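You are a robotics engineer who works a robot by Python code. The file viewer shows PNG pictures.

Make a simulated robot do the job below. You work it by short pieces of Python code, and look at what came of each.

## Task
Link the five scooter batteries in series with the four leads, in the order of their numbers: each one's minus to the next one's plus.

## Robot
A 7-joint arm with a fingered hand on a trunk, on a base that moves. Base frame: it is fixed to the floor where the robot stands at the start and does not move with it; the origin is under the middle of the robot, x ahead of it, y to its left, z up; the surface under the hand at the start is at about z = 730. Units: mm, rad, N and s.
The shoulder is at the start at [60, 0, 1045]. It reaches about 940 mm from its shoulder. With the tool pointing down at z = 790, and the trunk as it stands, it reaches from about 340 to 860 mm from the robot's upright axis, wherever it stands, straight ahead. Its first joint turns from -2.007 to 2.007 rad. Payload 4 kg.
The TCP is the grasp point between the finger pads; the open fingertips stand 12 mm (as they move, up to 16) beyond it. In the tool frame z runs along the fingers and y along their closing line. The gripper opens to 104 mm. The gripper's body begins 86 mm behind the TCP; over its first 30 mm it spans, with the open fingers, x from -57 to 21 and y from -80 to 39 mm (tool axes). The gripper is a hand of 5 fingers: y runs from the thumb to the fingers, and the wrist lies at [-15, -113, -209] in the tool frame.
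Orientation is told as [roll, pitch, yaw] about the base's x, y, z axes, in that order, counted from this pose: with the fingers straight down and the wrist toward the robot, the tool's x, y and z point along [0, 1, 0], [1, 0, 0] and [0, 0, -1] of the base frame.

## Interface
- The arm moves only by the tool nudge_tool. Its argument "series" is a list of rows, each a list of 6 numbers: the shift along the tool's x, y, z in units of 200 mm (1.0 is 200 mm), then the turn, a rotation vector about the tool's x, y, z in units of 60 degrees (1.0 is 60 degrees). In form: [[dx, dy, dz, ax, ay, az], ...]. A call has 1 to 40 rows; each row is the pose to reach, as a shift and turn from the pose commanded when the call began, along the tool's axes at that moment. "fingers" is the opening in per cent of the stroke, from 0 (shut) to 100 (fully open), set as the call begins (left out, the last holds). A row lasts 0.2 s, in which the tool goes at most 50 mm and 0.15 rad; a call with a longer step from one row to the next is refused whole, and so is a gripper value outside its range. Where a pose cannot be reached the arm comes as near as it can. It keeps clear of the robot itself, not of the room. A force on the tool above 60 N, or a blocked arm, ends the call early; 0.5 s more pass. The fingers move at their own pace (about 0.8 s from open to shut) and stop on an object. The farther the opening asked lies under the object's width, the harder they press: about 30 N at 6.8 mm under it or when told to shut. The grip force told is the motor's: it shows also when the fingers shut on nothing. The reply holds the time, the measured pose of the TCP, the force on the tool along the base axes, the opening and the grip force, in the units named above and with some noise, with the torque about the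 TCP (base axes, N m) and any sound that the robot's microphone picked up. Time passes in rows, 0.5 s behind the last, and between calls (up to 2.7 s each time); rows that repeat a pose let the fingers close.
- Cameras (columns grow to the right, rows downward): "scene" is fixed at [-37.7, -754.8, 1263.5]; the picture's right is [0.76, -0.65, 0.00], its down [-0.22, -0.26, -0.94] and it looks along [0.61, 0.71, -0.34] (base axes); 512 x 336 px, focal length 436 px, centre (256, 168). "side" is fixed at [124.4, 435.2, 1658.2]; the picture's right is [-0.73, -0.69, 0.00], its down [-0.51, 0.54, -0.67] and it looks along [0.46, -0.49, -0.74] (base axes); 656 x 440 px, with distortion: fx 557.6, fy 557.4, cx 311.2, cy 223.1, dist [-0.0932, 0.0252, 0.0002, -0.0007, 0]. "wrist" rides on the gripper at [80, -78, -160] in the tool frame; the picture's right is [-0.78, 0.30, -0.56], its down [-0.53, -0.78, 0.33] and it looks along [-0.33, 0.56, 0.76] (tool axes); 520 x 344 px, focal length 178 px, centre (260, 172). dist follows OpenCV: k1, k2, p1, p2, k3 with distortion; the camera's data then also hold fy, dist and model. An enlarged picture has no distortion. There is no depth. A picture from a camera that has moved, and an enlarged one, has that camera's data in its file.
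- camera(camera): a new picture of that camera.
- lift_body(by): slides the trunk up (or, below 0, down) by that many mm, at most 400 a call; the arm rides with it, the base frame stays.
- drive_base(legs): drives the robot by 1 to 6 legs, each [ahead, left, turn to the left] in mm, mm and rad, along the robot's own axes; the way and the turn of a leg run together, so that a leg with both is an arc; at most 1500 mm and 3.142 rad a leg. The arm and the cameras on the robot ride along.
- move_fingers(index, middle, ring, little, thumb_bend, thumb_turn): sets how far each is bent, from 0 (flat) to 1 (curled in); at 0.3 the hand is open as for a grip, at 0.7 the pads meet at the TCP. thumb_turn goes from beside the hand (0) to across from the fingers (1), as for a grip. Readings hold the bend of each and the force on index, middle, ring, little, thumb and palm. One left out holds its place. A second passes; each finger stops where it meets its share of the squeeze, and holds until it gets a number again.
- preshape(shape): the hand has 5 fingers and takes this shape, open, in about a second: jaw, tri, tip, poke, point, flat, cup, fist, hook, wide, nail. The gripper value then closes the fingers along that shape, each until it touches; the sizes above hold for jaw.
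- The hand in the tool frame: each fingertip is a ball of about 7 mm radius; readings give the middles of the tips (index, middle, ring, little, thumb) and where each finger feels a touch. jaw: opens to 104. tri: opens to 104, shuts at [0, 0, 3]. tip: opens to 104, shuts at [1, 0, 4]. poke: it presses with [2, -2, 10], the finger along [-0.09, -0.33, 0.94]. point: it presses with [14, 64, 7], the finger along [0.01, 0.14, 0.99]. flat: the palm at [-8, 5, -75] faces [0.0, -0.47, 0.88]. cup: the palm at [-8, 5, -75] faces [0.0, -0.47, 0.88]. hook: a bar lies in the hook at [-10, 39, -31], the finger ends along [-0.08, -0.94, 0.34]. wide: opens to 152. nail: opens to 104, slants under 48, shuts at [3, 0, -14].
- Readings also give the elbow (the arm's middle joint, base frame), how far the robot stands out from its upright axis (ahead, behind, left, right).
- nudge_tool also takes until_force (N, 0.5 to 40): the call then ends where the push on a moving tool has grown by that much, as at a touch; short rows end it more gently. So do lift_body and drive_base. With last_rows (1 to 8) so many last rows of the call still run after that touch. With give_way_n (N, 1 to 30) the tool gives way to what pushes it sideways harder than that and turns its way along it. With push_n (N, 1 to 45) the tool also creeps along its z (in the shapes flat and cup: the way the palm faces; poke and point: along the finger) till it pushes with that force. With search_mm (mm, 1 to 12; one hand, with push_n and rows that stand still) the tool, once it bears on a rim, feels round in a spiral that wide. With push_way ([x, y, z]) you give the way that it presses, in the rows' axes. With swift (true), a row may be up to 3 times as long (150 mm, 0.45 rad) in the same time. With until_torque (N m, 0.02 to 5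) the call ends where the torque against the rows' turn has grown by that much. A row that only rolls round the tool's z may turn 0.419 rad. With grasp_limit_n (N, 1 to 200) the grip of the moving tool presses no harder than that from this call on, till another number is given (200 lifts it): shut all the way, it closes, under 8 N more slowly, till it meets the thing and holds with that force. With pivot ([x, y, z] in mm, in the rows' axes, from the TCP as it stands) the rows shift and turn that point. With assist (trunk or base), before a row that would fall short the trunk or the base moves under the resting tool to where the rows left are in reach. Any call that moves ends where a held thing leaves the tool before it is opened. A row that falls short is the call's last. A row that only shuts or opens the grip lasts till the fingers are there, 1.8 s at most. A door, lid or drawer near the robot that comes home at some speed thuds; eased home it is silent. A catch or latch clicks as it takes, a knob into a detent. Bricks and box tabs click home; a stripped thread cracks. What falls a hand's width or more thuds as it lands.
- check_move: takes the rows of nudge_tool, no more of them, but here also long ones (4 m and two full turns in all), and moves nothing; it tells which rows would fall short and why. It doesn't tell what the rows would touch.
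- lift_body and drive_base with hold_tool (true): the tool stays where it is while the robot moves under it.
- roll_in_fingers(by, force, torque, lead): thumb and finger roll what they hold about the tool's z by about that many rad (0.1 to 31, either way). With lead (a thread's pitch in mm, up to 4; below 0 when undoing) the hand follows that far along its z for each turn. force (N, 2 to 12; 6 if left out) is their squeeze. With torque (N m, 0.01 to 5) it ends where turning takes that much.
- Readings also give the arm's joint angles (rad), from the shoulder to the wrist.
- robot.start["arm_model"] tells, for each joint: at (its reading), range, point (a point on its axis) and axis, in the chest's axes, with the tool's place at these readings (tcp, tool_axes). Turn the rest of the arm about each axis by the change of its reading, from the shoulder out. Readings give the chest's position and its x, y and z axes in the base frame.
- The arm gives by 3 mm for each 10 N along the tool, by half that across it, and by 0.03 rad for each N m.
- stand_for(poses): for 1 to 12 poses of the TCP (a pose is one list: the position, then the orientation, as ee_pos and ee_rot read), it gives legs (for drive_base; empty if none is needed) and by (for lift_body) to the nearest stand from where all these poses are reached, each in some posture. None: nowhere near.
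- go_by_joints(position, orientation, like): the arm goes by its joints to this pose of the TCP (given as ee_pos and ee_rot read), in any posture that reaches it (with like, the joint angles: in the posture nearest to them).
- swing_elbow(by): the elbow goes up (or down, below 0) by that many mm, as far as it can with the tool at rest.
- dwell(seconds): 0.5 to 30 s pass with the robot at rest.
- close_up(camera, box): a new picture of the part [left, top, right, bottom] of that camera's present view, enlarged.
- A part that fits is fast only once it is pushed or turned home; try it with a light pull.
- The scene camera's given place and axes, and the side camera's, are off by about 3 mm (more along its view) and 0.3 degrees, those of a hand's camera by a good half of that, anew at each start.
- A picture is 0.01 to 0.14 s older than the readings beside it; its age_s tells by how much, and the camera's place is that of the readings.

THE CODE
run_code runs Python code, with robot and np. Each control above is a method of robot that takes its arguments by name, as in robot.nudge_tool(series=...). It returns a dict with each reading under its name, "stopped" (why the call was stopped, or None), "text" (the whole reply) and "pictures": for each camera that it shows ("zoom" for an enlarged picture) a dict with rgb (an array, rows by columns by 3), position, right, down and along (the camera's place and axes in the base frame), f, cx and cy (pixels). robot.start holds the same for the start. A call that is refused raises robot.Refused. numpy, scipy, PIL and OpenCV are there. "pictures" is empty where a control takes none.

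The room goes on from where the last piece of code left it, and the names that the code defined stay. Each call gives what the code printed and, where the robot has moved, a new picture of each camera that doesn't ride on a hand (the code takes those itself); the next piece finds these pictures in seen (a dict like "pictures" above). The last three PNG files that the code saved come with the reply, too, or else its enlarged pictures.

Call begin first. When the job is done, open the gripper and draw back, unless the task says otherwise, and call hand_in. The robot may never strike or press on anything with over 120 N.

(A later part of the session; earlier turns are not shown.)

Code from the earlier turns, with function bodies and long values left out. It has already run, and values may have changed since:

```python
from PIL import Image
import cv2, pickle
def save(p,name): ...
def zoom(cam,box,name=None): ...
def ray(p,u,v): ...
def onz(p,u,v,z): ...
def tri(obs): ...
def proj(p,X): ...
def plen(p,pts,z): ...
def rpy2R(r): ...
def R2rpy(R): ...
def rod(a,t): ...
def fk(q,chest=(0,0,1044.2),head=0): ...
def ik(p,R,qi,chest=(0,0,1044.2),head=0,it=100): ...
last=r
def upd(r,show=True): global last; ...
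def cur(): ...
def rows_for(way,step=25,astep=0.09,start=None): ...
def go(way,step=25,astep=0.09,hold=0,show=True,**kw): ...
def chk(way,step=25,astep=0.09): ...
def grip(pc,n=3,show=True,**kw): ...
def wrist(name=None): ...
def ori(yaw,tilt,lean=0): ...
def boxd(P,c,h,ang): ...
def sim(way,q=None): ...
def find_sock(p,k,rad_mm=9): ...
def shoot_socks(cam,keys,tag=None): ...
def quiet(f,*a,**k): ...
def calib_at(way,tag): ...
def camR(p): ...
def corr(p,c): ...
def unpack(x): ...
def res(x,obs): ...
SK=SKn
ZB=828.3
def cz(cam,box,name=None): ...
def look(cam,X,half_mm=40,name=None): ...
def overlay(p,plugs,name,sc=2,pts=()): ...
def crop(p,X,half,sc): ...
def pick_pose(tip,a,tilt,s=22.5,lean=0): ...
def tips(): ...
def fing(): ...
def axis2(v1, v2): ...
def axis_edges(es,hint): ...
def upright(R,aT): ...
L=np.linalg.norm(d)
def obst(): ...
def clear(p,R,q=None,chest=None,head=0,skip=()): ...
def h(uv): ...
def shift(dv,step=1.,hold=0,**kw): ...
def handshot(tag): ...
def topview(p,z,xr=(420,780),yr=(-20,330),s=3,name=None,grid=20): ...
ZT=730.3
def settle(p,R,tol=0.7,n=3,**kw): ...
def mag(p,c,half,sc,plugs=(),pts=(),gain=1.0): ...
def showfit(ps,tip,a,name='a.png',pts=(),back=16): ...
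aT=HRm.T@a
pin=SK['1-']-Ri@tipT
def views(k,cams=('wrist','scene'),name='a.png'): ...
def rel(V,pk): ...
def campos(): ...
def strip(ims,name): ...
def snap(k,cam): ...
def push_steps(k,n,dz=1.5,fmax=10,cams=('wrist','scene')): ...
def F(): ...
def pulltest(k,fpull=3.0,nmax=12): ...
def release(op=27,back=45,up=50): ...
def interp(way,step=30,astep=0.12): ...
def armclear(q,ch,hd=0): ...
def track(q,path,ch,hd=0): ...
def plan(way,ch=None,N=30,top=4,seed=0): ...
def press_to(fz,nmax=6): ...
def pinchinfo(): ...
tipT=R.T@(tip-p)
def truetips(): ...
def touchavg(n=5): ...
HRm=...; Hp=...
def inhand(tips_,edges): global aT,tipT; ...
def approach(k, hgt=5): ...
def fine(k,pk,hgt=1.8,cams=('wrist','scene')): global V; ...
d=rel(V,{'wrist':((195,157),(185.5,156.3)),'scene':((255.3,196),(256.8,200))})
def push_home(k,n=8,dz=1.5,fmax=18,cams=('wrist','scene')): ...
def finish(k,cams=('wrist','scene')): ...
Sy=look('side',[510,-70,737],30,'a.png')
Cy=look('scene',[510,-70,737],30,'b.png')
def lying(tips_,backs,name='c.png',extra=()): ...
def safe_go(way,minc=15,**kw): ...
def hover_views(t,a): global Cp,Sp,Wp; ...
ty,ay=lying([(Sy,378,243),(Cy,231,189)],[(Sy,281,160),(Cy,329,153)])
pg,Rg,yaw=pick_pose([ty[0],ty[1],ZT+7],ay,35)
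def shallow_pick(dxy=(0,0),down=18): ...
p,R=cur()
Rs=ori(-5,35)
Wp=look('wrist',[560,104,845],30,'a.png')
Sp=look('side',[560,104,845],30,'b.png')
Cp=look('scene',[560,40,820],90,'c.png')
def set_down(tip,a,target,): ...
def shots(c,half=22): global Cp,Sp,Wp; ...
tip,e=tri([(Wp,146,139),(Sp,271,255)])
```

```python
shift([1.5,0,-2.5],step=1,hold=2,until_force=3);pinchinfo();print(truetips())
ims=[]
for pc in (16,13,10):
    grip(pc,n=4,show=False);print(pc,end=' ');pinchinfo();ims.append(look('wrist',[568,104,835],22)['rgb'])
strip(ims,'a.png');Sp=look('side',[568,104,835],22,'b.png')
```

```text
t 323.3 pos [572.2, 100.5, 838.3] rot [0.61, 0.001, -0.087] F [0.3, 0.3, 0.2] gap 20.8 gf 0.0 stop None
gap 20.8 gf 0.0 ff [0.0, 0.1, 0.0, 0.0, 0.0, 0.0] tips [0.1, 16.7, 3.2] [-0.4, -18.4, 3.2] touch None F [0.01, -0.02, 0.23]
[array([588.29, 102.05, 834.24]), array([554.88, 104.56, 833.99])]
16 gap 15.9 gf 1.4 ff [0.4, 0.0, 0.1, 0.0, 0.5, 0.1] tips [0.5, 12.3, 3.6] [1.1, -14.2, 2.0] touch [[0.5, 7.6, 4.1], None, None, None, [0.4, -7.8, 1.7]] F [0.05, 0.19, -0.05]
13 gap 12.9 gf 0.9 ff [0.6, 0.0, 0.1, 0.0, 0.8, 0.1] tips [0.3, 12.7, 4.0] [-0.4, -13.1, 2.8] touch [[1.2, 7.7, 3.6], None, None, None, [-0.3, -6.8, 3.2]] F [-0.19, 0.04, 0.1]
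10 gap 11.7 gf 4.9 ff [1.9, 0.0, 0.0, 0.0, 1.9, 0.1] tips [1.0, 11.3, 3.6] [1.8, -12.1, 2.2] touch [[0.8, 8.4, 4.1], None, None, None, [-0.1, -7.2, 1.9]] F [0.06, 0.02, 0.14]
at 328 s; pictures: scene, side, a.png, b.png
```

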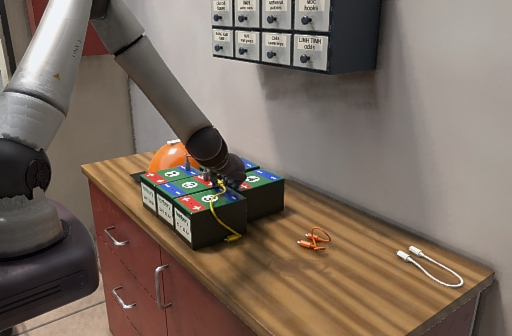

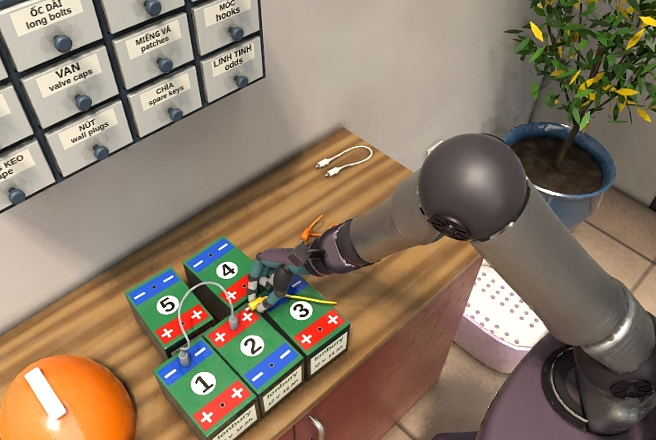

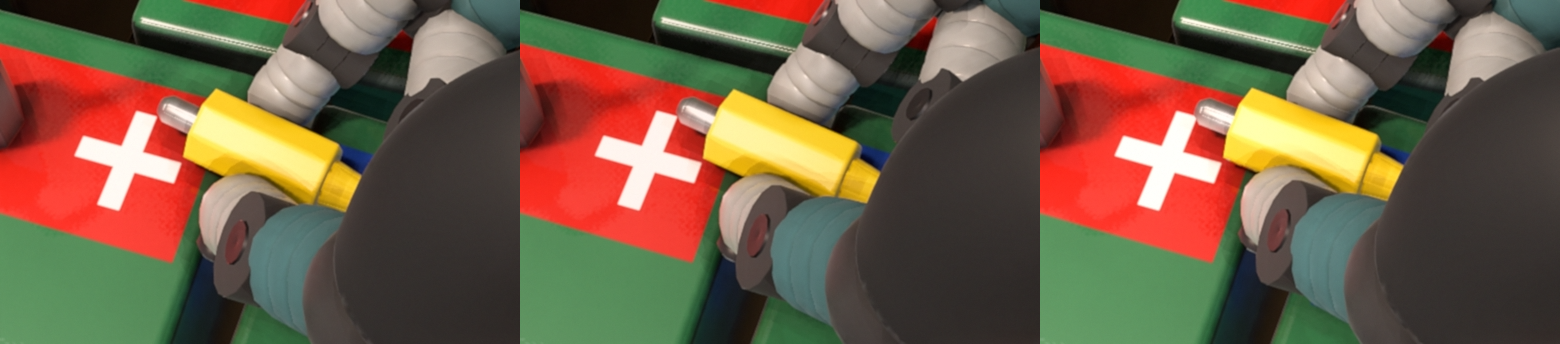

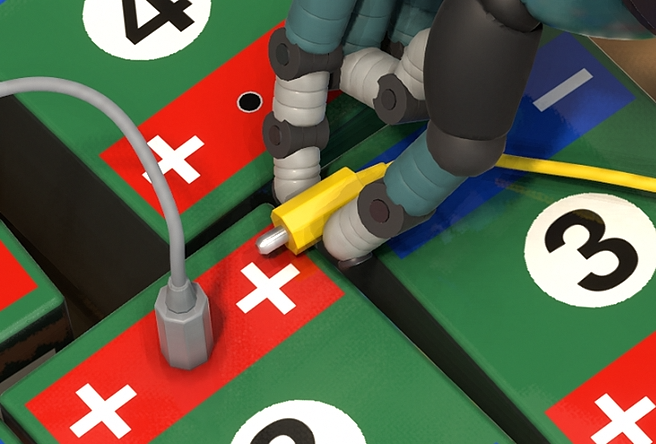

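```python
def depth(n=5):
    T=[]
    for i in range(n):
        r=upd(robot.dwell(seconds=0.5),False)
        if r.get('touch') and r['touch'][0] and r['touch'][4]: T.append([r['touch'][0],r['touch'][4]])
    T=np.mean(T,0);m=T.mean(0);u=-0.574*m[0]+0.819*m[2]
    print('touch',T.round(1).tolist(),'u',round(u,2),'gap',last['finger_gap'],'gf',last['finger_force'],'F',last['mean force']);return u
def close_staged():
    for pc in (14,10,6,0): grip(pc,n=4,show=False)
    pinchinfo()
grip(17,n=4,show=False);shift([0,0,-1.2],step=1,hold=2,until_force=3);pinchinfo()
close_staged()
shift([0,0,8],step=1.5,hold=2,show=False);depth()
p,R=cur();Wp=look('wrist',p,22,'a.png');Sp=look('side',p,22,'b.png')
```

```text
t 330.9 pos [571.5, 100.6, 838.2] rot [0.61, 0.001, -0.087] F [0.0, -1.0, 0.0] gap 18.4 gf 0.1 stop None
gap 18.4 gf 0.1 ff [0.1, 0.0, 0.0, 0.0, 0.6, 0.0] tips [-0.2, 15.8, 4.3] [0.3, -17.2, 2.9] touch [None, None, None, None, [0.4, -20.3, 11.3]] F [-0.42, -0.35, 0.98]
gap 12.3 gf 29.5 ff [26.3, 0.0, 0.1, 0.1, 26.3, 0.0] tips [1.4, 12.3, 3.1] [-0.3, -10.7, 2.5] touch [[1.0, 8.4, 2.5], None, None, None, [-0.2, -5.8, 1.8]] F [0.08, -0.03, 0.07]
touch [[0.9, 8.8, 3.0], [0.9, -5.7, 1.8]] u 1.44 gap 12.3 gf 30.1 F [-0.24, -0.27, 0.25]
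at 341 s; pictures: scene, side, a.png, b.png
```

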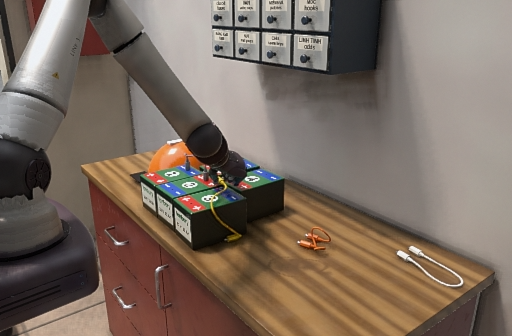

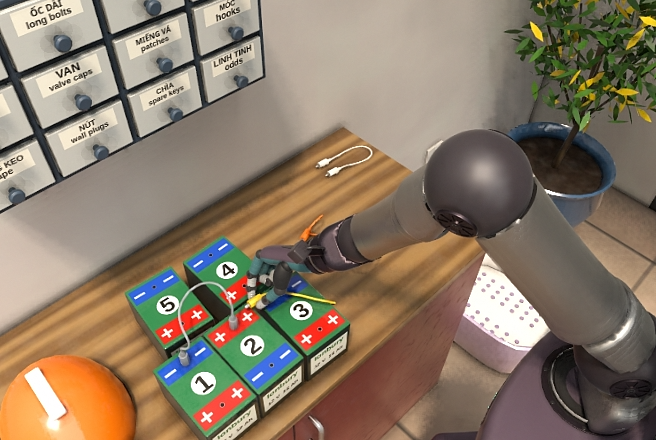

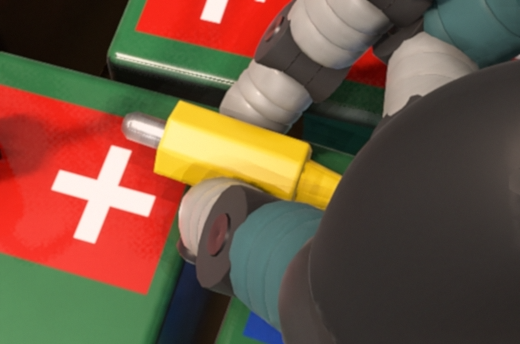

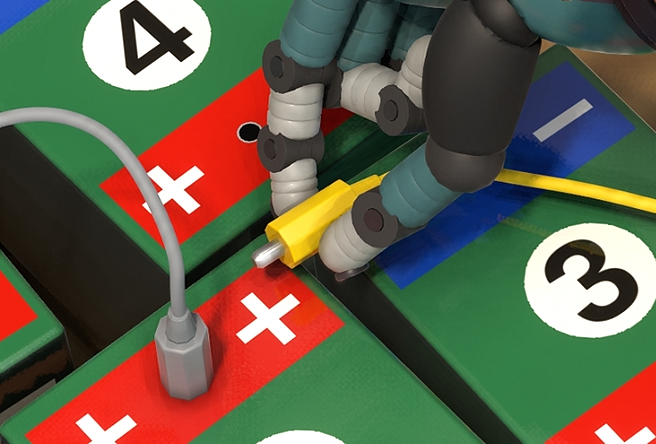

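```python
p,R=cur();Ri=ori(105,-55)
w1=[(p+[0,-15,40],R),([535,0,960],ori(25,10)),([520,-25,1040],ori(60,-20)),([495,-25,1115],Ri)]
w2=[([478,215,1110],Ri),([478,215,1070],Ri),(SK['3+']+[0,0,50],Ri),(SK['3+']+[0,0,17],Ri)]
o=plan([cur()]+w1+w2,N=0)
safe_go(w1[:2],step=8,astep=0.05);safe_go(w1[2:],step=7,astep=0.05,hold=2);upd(robot.dwell(seconds=2));pinchinfo();print(last['joint angles'])
p,R=cur();Cb=look('scene',p+[20,0,-120],150,'a.png');Sb=look('side',p+[20,0,-120],150,'b.png')
```

```text
current posture True 47 / 47 margin 0.21 clear 133 jump 0.16 [-0.47  0.74 -0.55  2.35 -1.05 -1.33 -0.85]
0 margin 0.21 clear 133 jump 0.16 [-0.6   0.77 -0.55  1.98 -0.9  -0.68  1.69] [-0.47  0.74 -0.55  2.35 -1.05 -1.33 -0.85]
sim: clear (38.5, 'bat4') err 0.0001 q [-0.59  0.4  -0.75  1.92 -1.95 -0.75  1.85]
t 345.6 pos [534.4, 1.6, 961.2] rot [0.172, -0.005, 0.432] F [-0.7, -0.3, -0.2] gap 12.3 gf 30.1 stop None
sim: clear (142.6, 'cab') err 0.0001 q [-0.54 -0.02 -0.85  2.02 -1.94 -1.16  0.11]
t 353.6 pos [494.0, -26.5, 1117.0] rot [-0.959, 0.002, 1.835] F [-0.8, -1.0, 0.2] gap 11.7 gf 29.6 stop None
t 355.8 pos [494.0, -26.4, 1117.0] rot [-0.959, 0.002, 1.835] F [-0.8, -0.9, 0.0] gap 11.7 gf 30.1 stop None
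gap 11.7 gf 30.1 ff [27.3, 0.0, 0.0, 0.1, 27.4, 0.0] tips [0.6, 10.3, 3.0] [0.4, -13.3, 2.3] touch [[1.4, 7.9, 2.9], None, None, None, [0.2, -7.1, 2.1]] F [-0.07, -0.05, -0.17]
[-0.539, -0.031, -0.846, 2.012, -1.958, -1.157, 0.119]
at 356 s; pictures: scene, side, a.png, b.png
```

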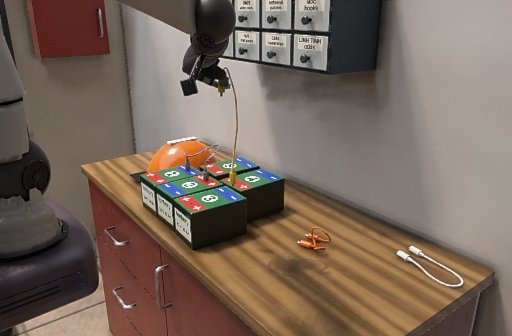

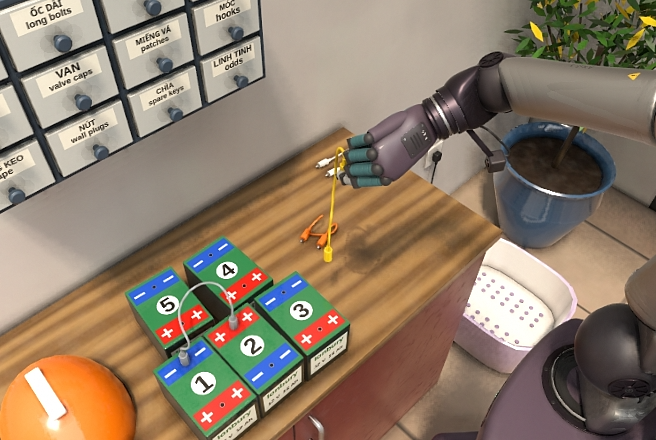

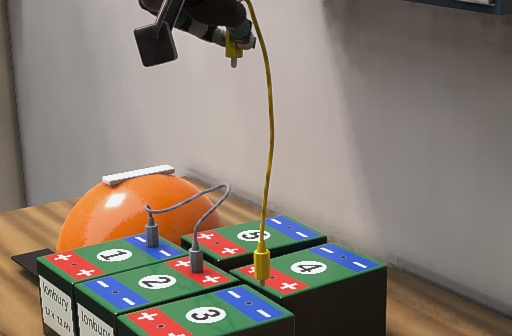

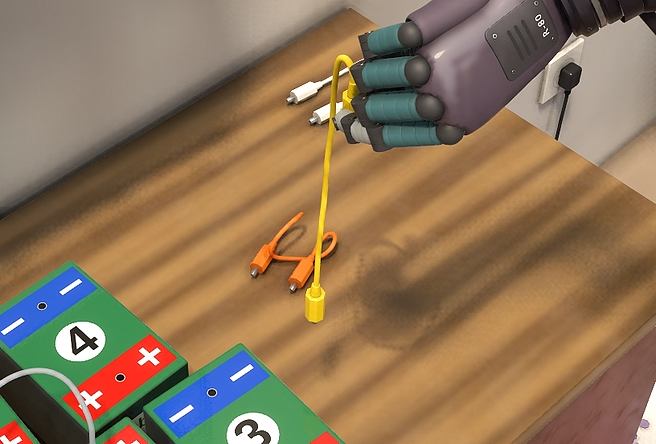

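```python
Bt,e=tri([(Cb,263,286),(Sb,315,323)]);off=Bt-p;print(Bt,e,off)
T=np.array([515,240,ZB]);p0=T-off
safe_go([([p0[0],p0[1],1112],Ri)],step=7,hold=3);upd(robot.dwell(seconds=2),False)
pin=SK['3+']+[0,0,50];d=(pin-p0)[:2];L=np.linalg.norm(d);d=np.r_[d/L,0];print(L)
safe_go([(p0+[0,0,4],Ri),(p0+d*20+[0,0,-16],Ri),(p0+d*50+[0,0,-55],Ri)],step=5,hold=2)
look('scene',[510,210,870],80,'a.png');look('side',[510,210,850],80,'b.png');
```

```text
[520.57 -24.94 880.78] [0.48, 0.48] [  26.57    1.46 -236.22]
sim: clear (231.0, 'cab') err 0.0 q [-0.91  0.06 -0.41  1.95 -1.74 -0.46  0.37]
Traceback (most recent call last):
  File "code77", line 4, in <module>
    safe_go([([p0[0],p0[1],1112],Ri)],step=7,hold=3);upd(robot.dwell(seconds=2),False)
    ~~~~~~~^^^^^^^^^^^^^^^^^^^^^^^^^^^^^^^^^^^^^^^^^
  File "code71", line 9, in safe_go
    return go(way,**kw)
  File "code5", line 50, in go
    assert len(rows)<=40,len(rows)
           ^^^^^^^^^^^^^
AssertionError: 41
at 356 s; pictures: none, as the robot has not moved
```

```python
def go(way,step=25,astep=0.09,hold=0,show=True,**kw):
    while True:
        rows=rows_for(way,step,astep);rows+=[rows[-1]]*hold
        if len(rows)<=40: break
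        step*=1.08;astep*=1.08
        assert step<45 and astep<0.145
    return upd(robot.nudge_tool(series=rows,**kw),show)
safe_go([([p0[0],p0[1],1112],Ri)],step=7,hold=3);upd(robot.dwell(seconds=2),False)
pin=SK['3+']+[0,0,50];d=(pin-p0)[:2];L=np.linalg.norm(d);d=np.r_[d/L,0];print(L)
safe_go([(p0+[0,0,4],Ri),(p0+d*20+[0,0,-16],Ri),(p0+d*50+[0,0,-55],Ri)],step=5,hold=2)
look('scene',[510,210,870],80,'a.png');look('side',[510,210,850],80,'b.png');
```

```text
sim: clear (231.0, 'cab') err 0.0 q [-0.91  0.06 -0.41  1.95 -1.74 -0.46  0.37]
t 365.2 pos [488.7, 238.8, 1111.3] rot [-0.955, 0.003, 1.838] F [-0.2, 0.4, -0.7] gap 11.6 gf 29.8 stop None
180.22790276295402
sim: clear (158.7, 'plug2+') err 0.0001 q [-0.76  0.18 -0.4   2.19 -1.22 -0.64 -0.28]
t 373.7 pos [480.6, 189.8, 1007.7] rot [-0.964, -0.001, 1.828] F [0.4, 0.1, -0.4] gap 10.1 gf 30.0 stop None
at 375 s; pictures: scene, side, a.png, b.png
```

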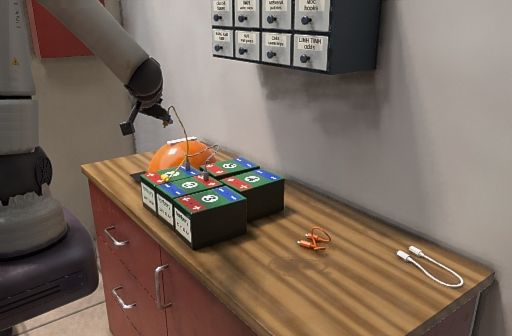

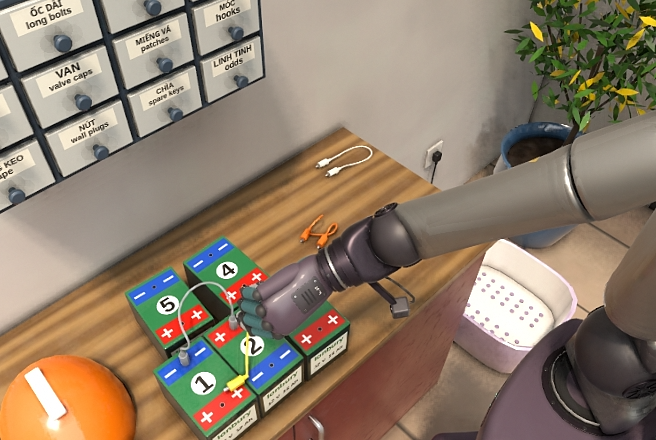

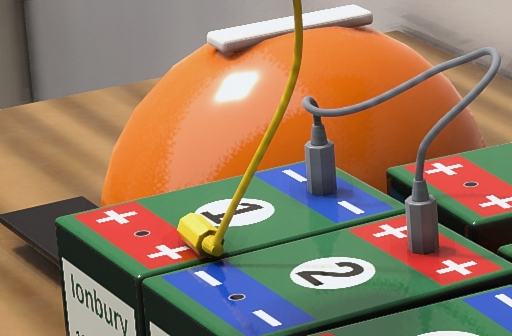

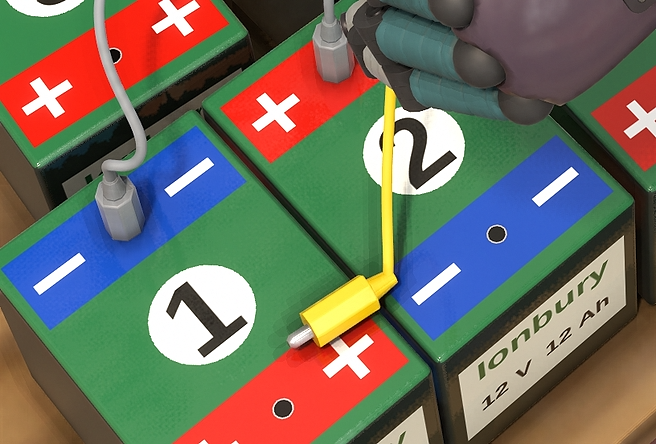

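```python
R2=ori(75,-55)
way=[(p0+d*110+[0,0,-120],ori(95,-55)),(SK['3+']+[0,0,48],R2)]
o=plan([cur()]+way+[(SK['3+']+[0,0,17],R2)],N=0)
safe_go(way,step=6,astep=0.04,hold=2);pinchinfo();print(last['joint angles'])
def hand_views(cams=('wrist','scene')):
    global Hp,HRm,H_
    p,R=cur();Hp,HRm=p,R
    H_=[look(c,p+[0,0,-12],22) for c in cams];showfit(H_,p+R@tipT,R@aT,'a.png');return H_
Wh,Ch=hand_views();look('side',[500,150,850],110,'b.png');
```

```text
current posture True 10 / 10 margin 0.15 clear 168 jump 0.16 [-0.85  0.71 -0.52  2.49 -0.2  -1.12 -0.8 ]
0 margin 0.15 clear 168 jump 0.16 [-0.86  0.19 -0.51  2.19 -1.2  -0.66 -0.29] [-0.85  0.71 -0.52  2.49 -0.2  -1.12 -0.8 ]
sim: clear (44.1, 'bat3') err 0.0001 q [-0.88  0.56 -0.56  2.51 -0.25 -0.99 -0.82]
t 383.7 pos [460.4, 59.5, 877.4] rot [-0.959, -0.001, 1.311] F [-0.8, 0.2, 0.4] gap 10.5 gf 30.1 stop None
gap 10.5 gf 30.1 ff [29.0, 0.1, 0.1, 0.0, 28.8, 0.1] tips [1.1, 10.7, 2.7] [-1.3, -11.8, 1.7] touch [[0.0, 8.6, 2.8], None, None, None, [-0.7, -6.5, 2.6]] F [-0.06, -0.18, 0.16]
[-0.885, 0.546, -0.578, 2.512, -0.269, -0.993, -0.808]
at 384 s; pictures: scene, side, a.png, b.png
```

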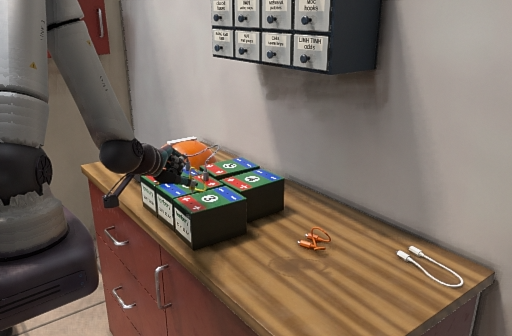

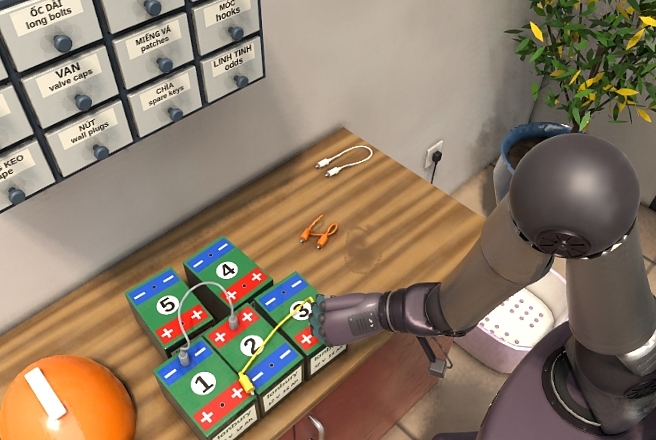

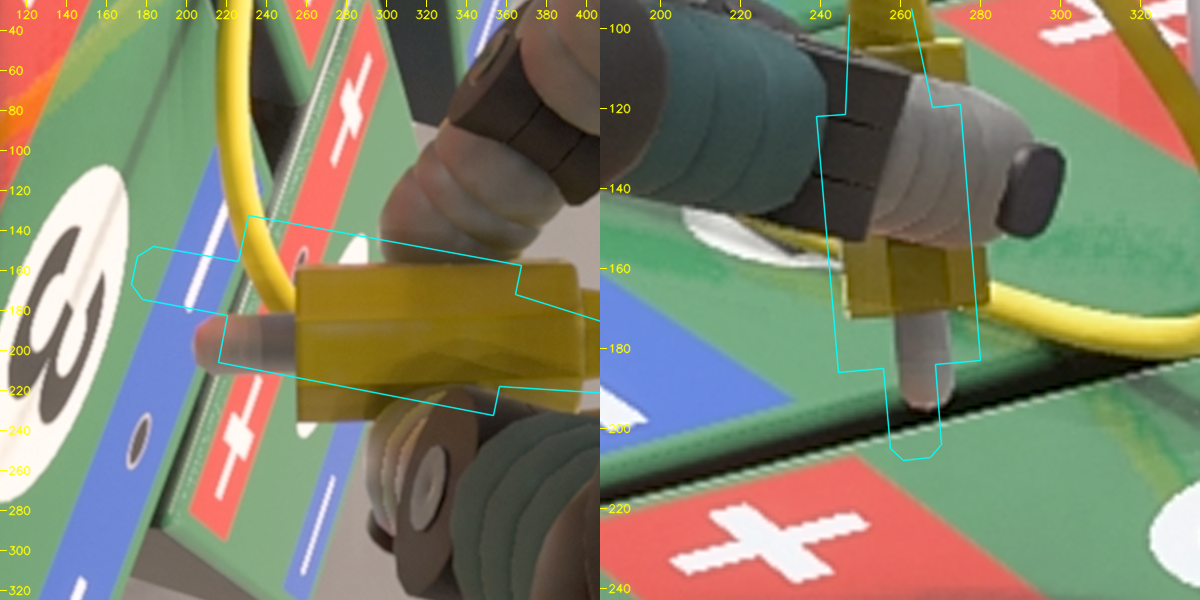

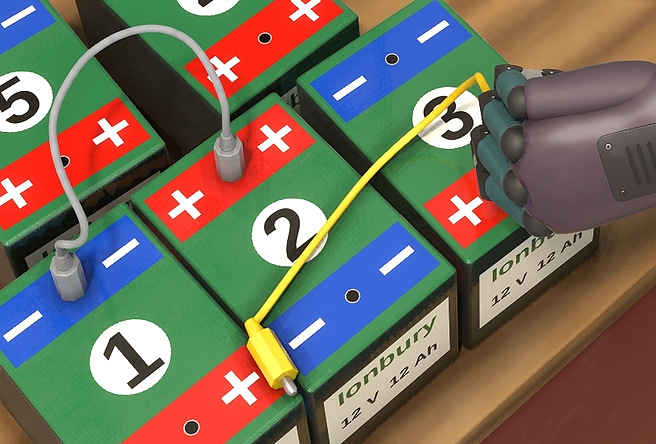

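```python
inhand([(Wh,204,197),(Ch,266.5,195)],[(Wh,(256,157.5),(394,156)),(Wh,(256,236),(300,235)),(Ch,(266.5,195),(260.5,104))])
Ri=upright(HRm,aT);o=plan([cur(),(SK['3+']-Ri@tipT+[0,0,5],Ri),(SK['3+']-Ri@tipT+[0,0,-10],Ri)],N=0);print(clear(SK['3+']-Ri@tipT+[0,0,-10],Ri),R2rpy(Ri))
```

```text
axis [-0.18 -0.32 -0.93] sv [1.6  0.67 0.  ]
tip [458.67  51.59 856.83] [0.29, 0.29] tipT [16.62 -8.11 12.11] aT [ 0.82 -0.36  0.45]
current posture True 6 / 6 margin 0.13 clear 152 jump 0.2 [-0.66  1.04 -0.38  2.47 -0.13 -1.79 -0.69]
0 margin 0.13 clear 152 jump 0.2 [-0.88  0.55 -0.58  2.51 -0.27 -0.99 -0.81] [-0.66  1.04 -0.38  2.47 -0.13 -1.79 -0.69]
(2.2, 'bat3') [-1.06 -0.37  1.33]
at 384 s; pictures: c.png
```

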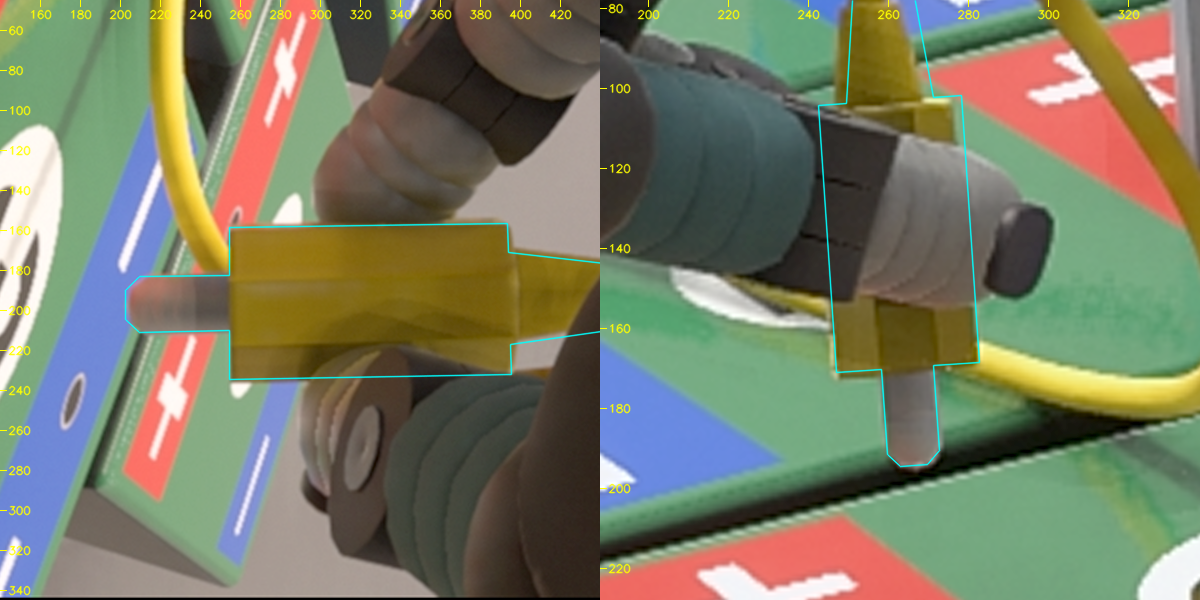

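```python
ims=[look('wrist',cur()[0]+[0,0,-12],22)['rgb']]
grip(0,n=4,grasp_limit_n=12,show=False);pinchinfo();ims.append(look('wrist',cur()[0]+[0,0,-12],22)['rgb'])
grip(0,n=4,grasp_limit_n=6,show=False);pinchinfo();ims.append(look('wrist',cur()[0]+[0,0,-12],22)['rgb'])
strip(ims,'a.png')
```

```text
gap 12.6 gf 12.0 ff [10.4, 0.0, 0.1, 0.0, 10.4, 0.1] tips [1.1, 10.7, 2.7] [3.6, -13.0, 2.3] touch [[2.3, 7.2, 3.9], None, None, None, [2.3, -7.7, 2.5]] F [-0.11, 0.01, -0.17]
gap 13.1 gf 6.0 ff [4.9, 0.1, 0.1, 0.1, 5.0, 0.1] tips [0.2, 11.9, 2.8] [1.9, -13.5, 3.0] touch [[1.4, 6.7, 2.6], None, None, None, [1.0, -8.1, 2.5]] F [0.03, 0.28, -0.08]
at 386 s; pictures: scene, side, a.png
```

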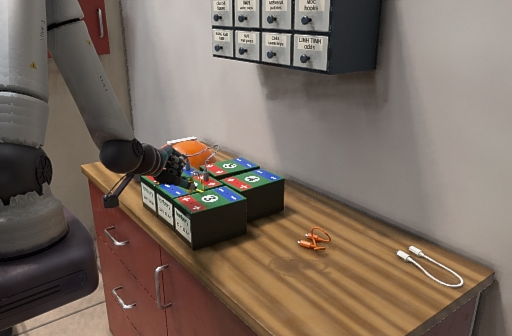

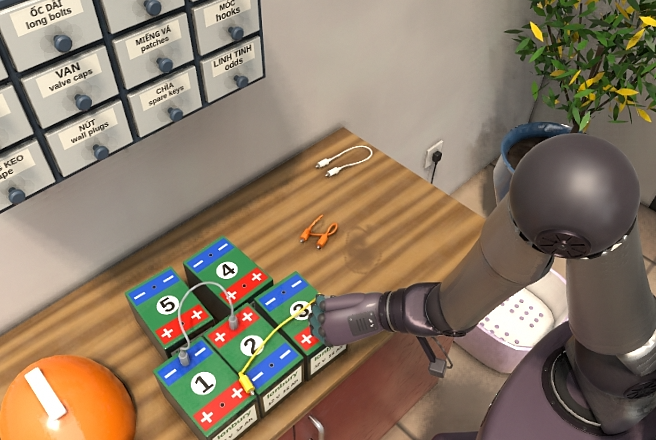

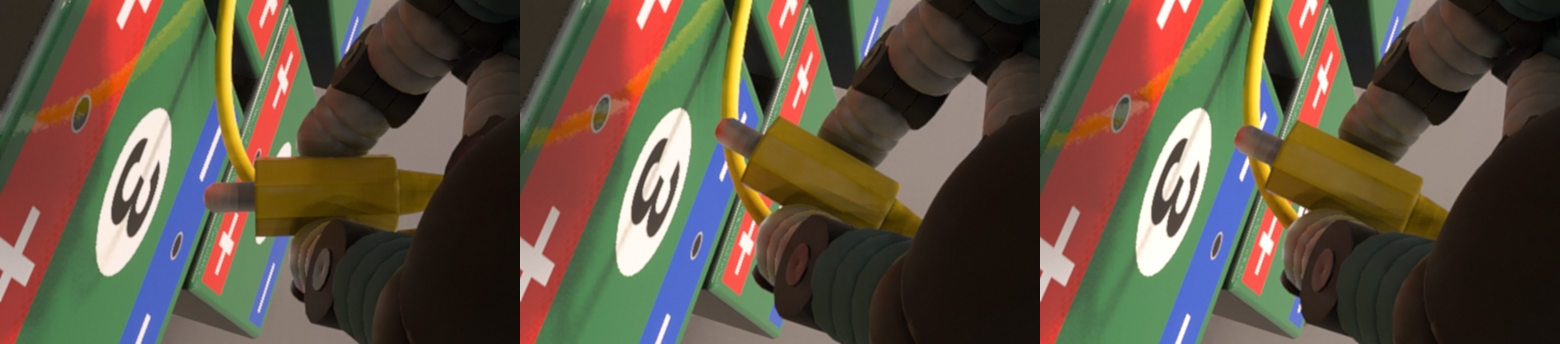

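```python
Wh,Ch=hand_views()
```

```text
at 386 s; pictures: a.png
```

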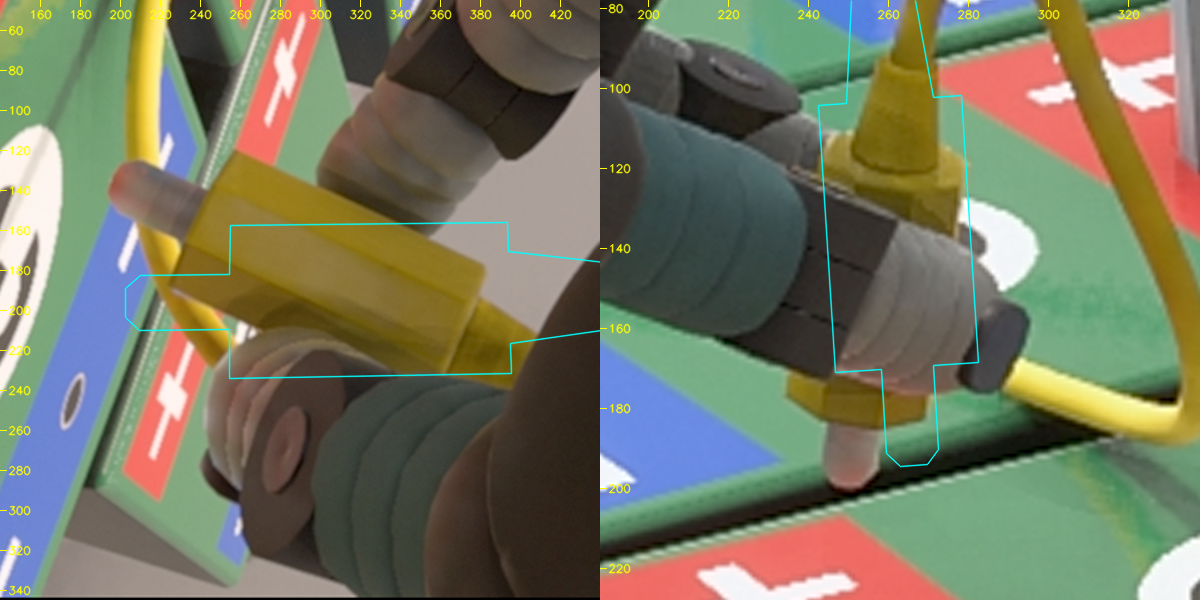

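```python
tip,a=inhand([(Wh,195,134),(Ch,249.5,200)],[(Wh,(258,121),(383,178)),(Ch,(249.5,200),(264.5,95))])
aN=np.array([aT[0],0.0,aT[2]]);aN/=np.linalg.norm(aN);print(aN)
def approach2(k,aN,hgt=5):
    Ri=upright(HRm,aN);pin=SK[k]-Ri@tipT;print('clear',clear(pin-[0,0,10],Ri),R2rpy(Ri))
    rows=rows_for([(pin+[0,0,max(hgt,12)],Ri),(pin+[0,0,hgt],Ri)],4,0.04,start=(Hp,HRm));rows+=[rows[-1]]*2
    upd(robot.nudge_tool(series=rows,until_force=3.0))
approach2('3+',aN);V=views('3+');pinchinfo()
```

```text
axis [-0.13  0.13 -0.98] sv [1.31 0.53]
tip [457.23  61.98 851.66] [0.25, 0.25] tipT [23.17  1.42 11.8 ] aT [0.9  0.09 0.44]
[0.9  0.   0.44]
clear (9.9, 'bat3') [-1.12  0.    1.31]
t 388.4 pos [459.6, 60.8, 858.5] rot [-1.116, 0.004, 1.313] F [-0.6, 0.1, 0.5] gap 12.3 gf 5.9 stop None
wrist tip [214.06 147.43] sock [190.   145.82] None
scene tip [255.83 187.72] sock [256.97 198.81] [257.21 198.94]
tip-sock [0.59 1.35 4.19] axis [ 0.02  0.08 -1.  ]
gap 12.3 gf 5.9 ff [4.7, 0.0, 0.0, 0.0, 4.7, 0.1] tips [0.2, 11.9, 2.8] [1.3, -12.5, 3.1] touch [[1.7, 8.4, 3.5], None, None, None, [-0.3, -7.2, 3.3]] F [0.04, 0.17, 0.11]
at 388 s; pictures: scene, side, c.png, a.png
```

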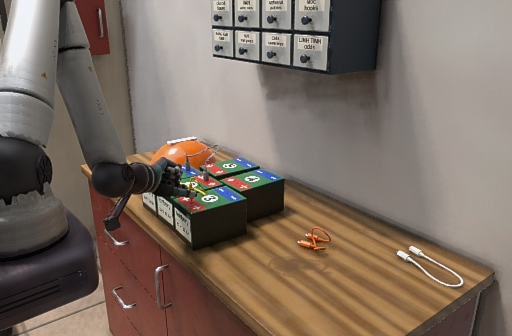

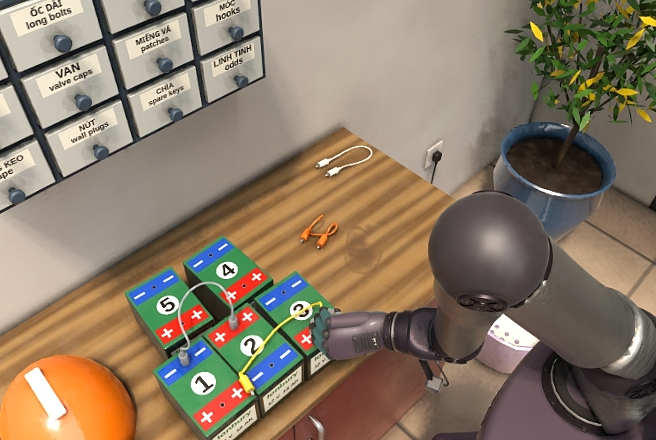

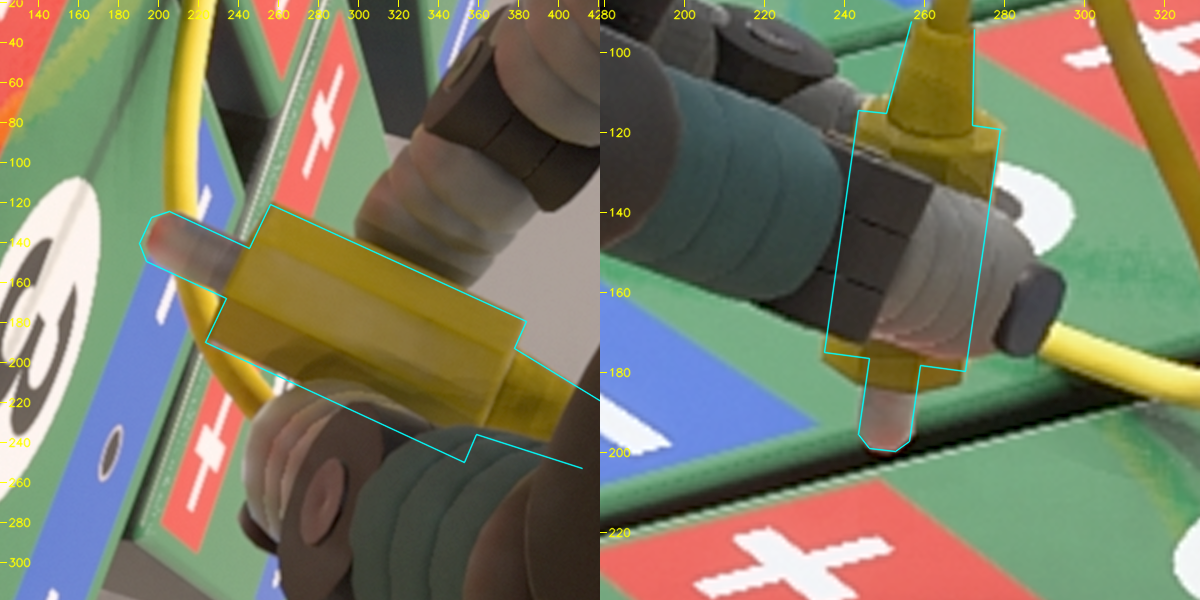

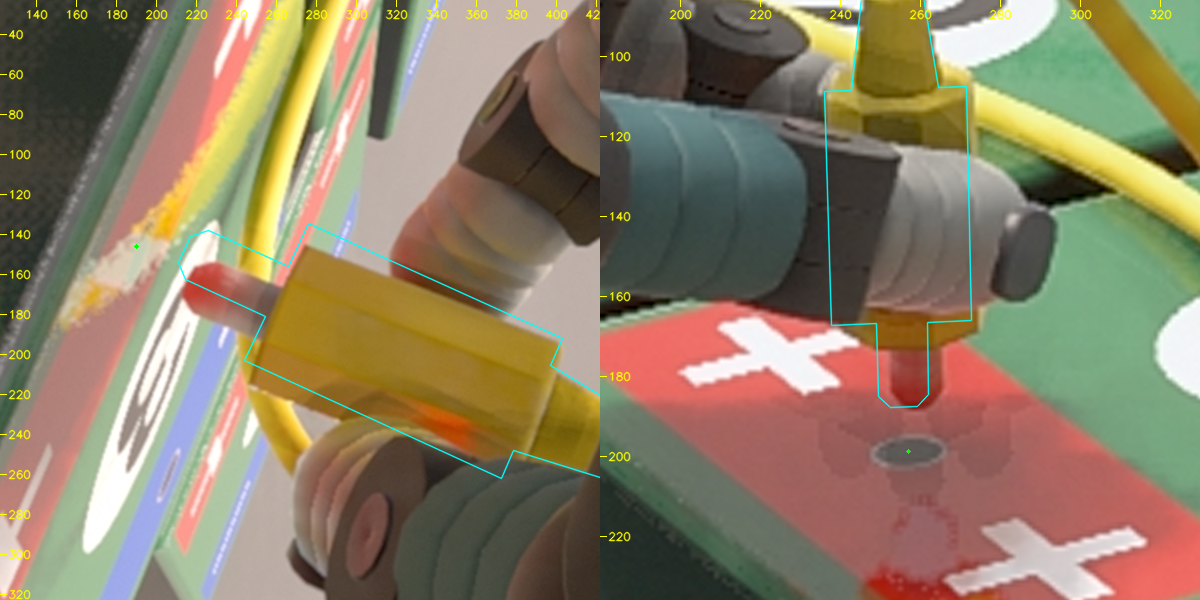

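```python
Image.fromarray(mag(V['wrist'],(200,155),50,7,pts=[SK['3+']],gain=1.0)).save('a.png')
S_=look('side',SK['3+']+[0,0,10],22,'b.png');print(proj(S_,SK['3+']))
```

```text
[328.91 238.52]
at 388 s; pictures: a.png, b.png
```

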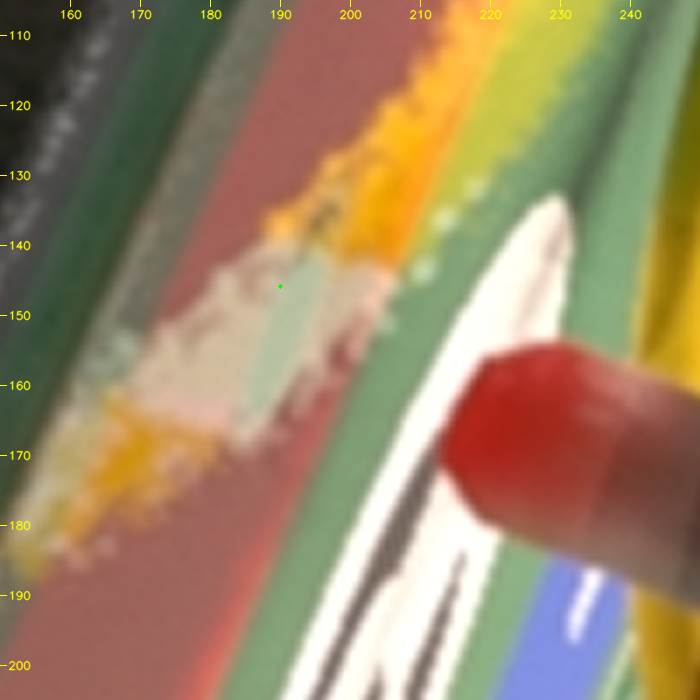

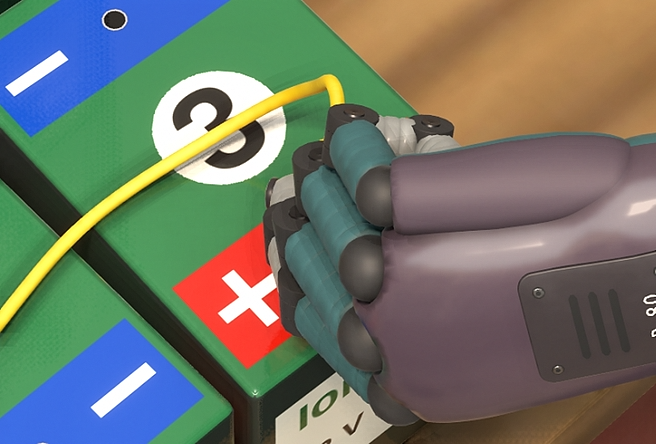

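```python
fine('3+',{'wrist':((213.5,165),(191.5,149.5)),'scene':((259,188),(257.2,198.9))})
Image.fromarray(mag(V['wrist'],(200,155),50,6,pts=[SK['3+']],gain=1.0)).save('b.png')
```

```text
tip [459.85  58.77 833.66] [0.03, 0.03] sock [459.45  59.96 828.74] [0.14, 0.14] d [ 0.41 -1.19  4.92]
t 390.2 pos [458.1, 61.6, 855.6] rot [-1.117, 0.002, 1.312] F [-0.2, 0.0, 0.5] gap 12.3 gf 5.8 stop None
wrist tip [199.01 134.71] sock [188.22 144.25] None
scene tip [251.94 194.69] sock [256.97 198.81] [257.87 198.68]
tip-sock [-0.87  2.2   1.3 ] axis [ 0.02  0.08 -1.  ]
at 390 s; pictures: scene, side, a.png, b.png
```

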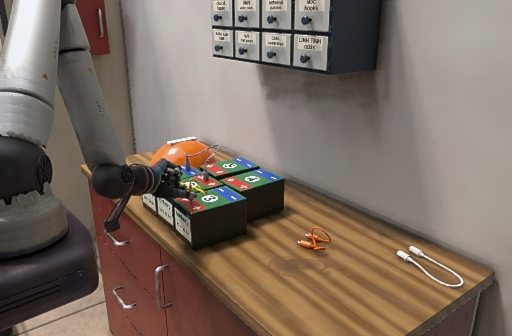

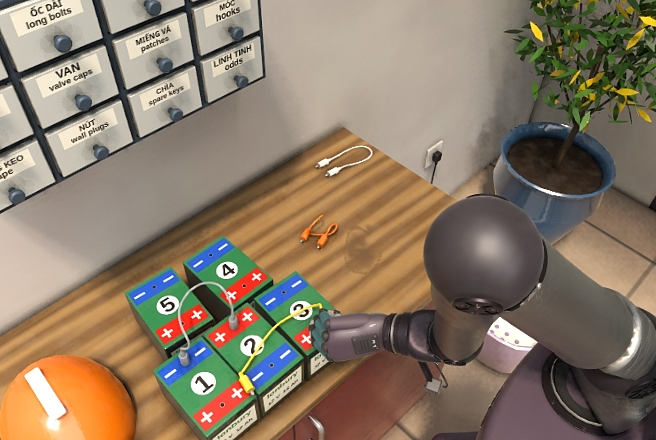

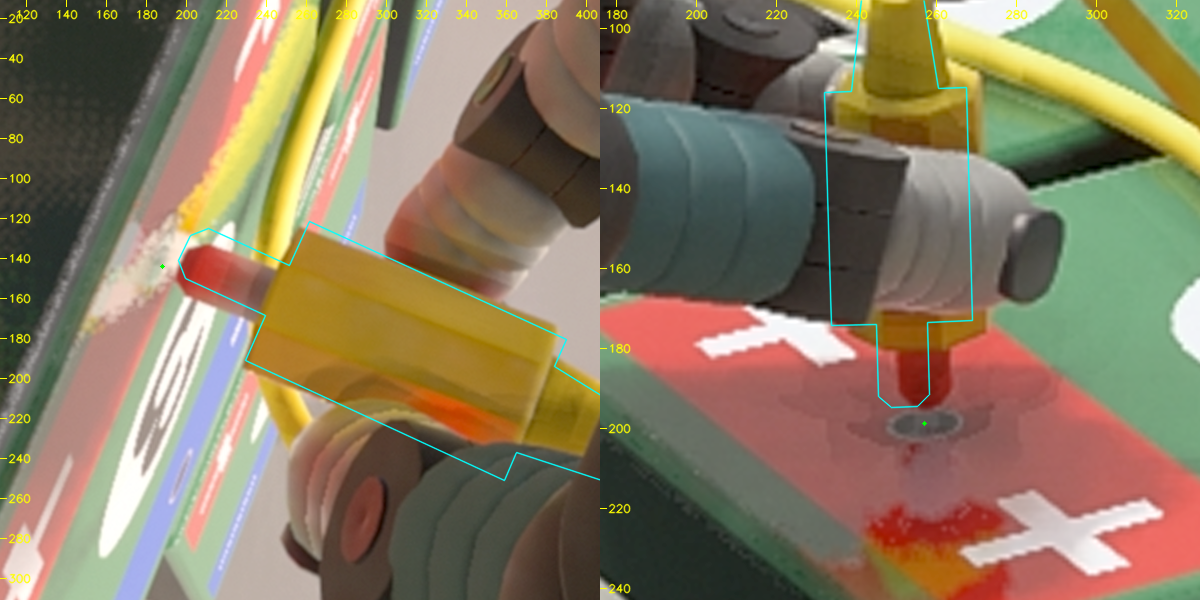

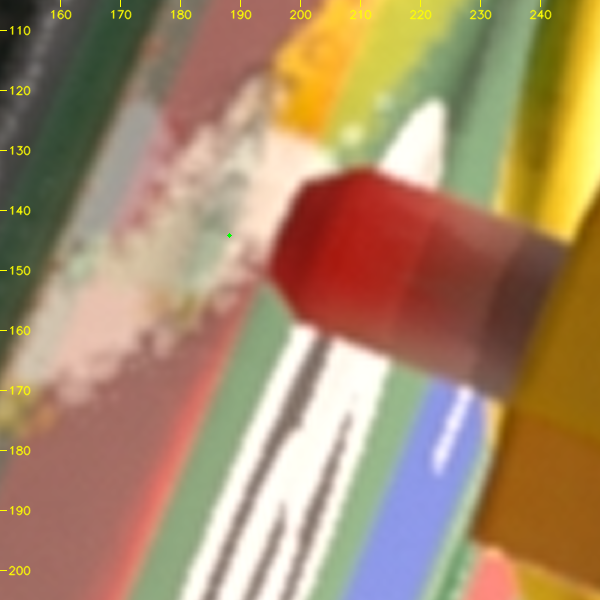

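```python
def seat_start(k,down=4.2,cams=('wrist','scene')):
    rows=[[] for c in cams]
    def rec(tag):
        print(tag,end=' ');pinchinfo()
        for c,row in zip(cams,rows): row.append(snap(k,c))
    shift([0,0,-down],step=0.75,hold=3,until_force=2.5,show=False);rec('mouth')
    grip(0,n=3,grasp_limit_n=14,show=False);shift([0,0,-1.2],hold=3,show=False);rec('14')
    grip(0,n=3,grasp_limit_n=200,show=False);rec('30')
    shift([0,0,-1.5],hold=3,show=False);rec('push')
    Image.fromarray(np.vstack([np.hstack(r_) for r_ in rows])).save('b.png')
seat_start('3+')
```

```text
mouth gap 12.3 gf 5.9 ff [5.0, 0.0, 0.0, 0.0, 4.7, 0.1] tips [0.2, 11.9, 2.8] [-0.3, -12.6, 1.9] touch [[1.0, 8.5, 3.3], None, None, None, [0.3, -7.3, 3.3]] F [-0.14, -0.04, 1.67]
14 gap 9.7 gf 14.1 ff [12.5, 0.0, 0.0, 0.0, 12.3, 0.1] tips [0.9, 11.7, 3.7] [-0.1, -11.6, 3.0] touch [[1.2, 8.5, 4.6], None, None, None, [0.3, -7.2, 2.9]] F [-0.23, 0.42, 2.92]
30 gap 8.5 gf 30.7 ff [28.2, 0.0, 0.0, 0.0, 28.1, 0.1] tips [0.9, 11.7, 3.7] [0.7, -9.9, 2.9] touch [[1.4, 9.0, 2.6], None, None, None, [-0.4, -5.8, 3.9]] F [-0.14, 0.23, 2.75]
push gap 8.4 gf 30.0 ff [28.3, 0.1, 0.0, 0.0, 28.1, 0.0] tips [0.9, 11.7, 3.7] [0.7, -9.9, 2.9] touch [[0.4, 9.2, 2.6], None, None, None, [-0.4, -6.5, 2.8]] F [-0.01, 0.5, 3.73]
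at 396 s; pictures: scene, side, b.png
```

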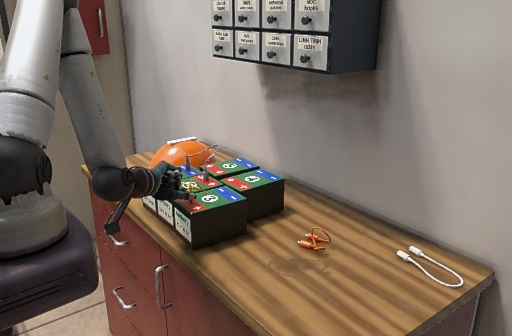

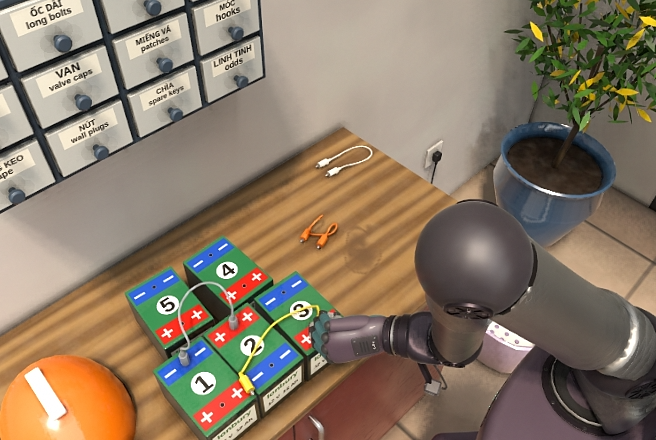

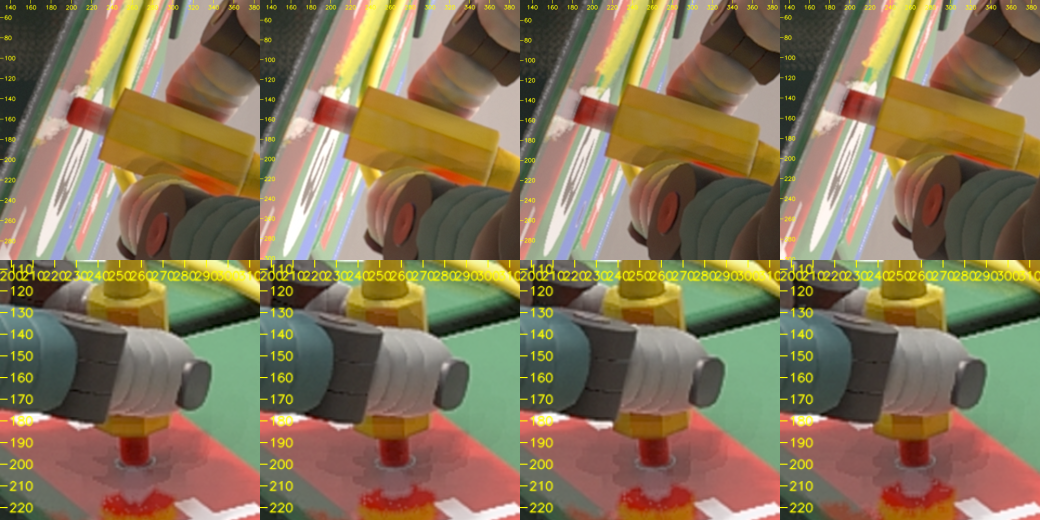

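```python
p,R=cur();y=R[:,1]*[1,1,0];shift(-1.5*y,hold=2,show=False)
ok=push_home('3+',n=5);print(ok)
```

```text
0 [457.1, 61.1, 850.1] F [0.41, 1.77, 5.75] gap 8.5 30.1 None
1 [457.3, 58.8, 849.5] F [0.44, 0.72, 8.52] gap 8.4 30.2 None
2 [458.0, 59.4, 846.8] F [0.0, 0.28, 10.57] gap 8.4 29.6 None
3 [458.1, 60.6, 846.8] F [0.0, 0.47, 12.09] gap 8.4 30.0 None
4 [457.3, 60.1, 844.9] F [-0.17, 0.3, 11.25] gap 8.4 30.0 None
False
at 403 s; pictures: scene, side, b.png
```

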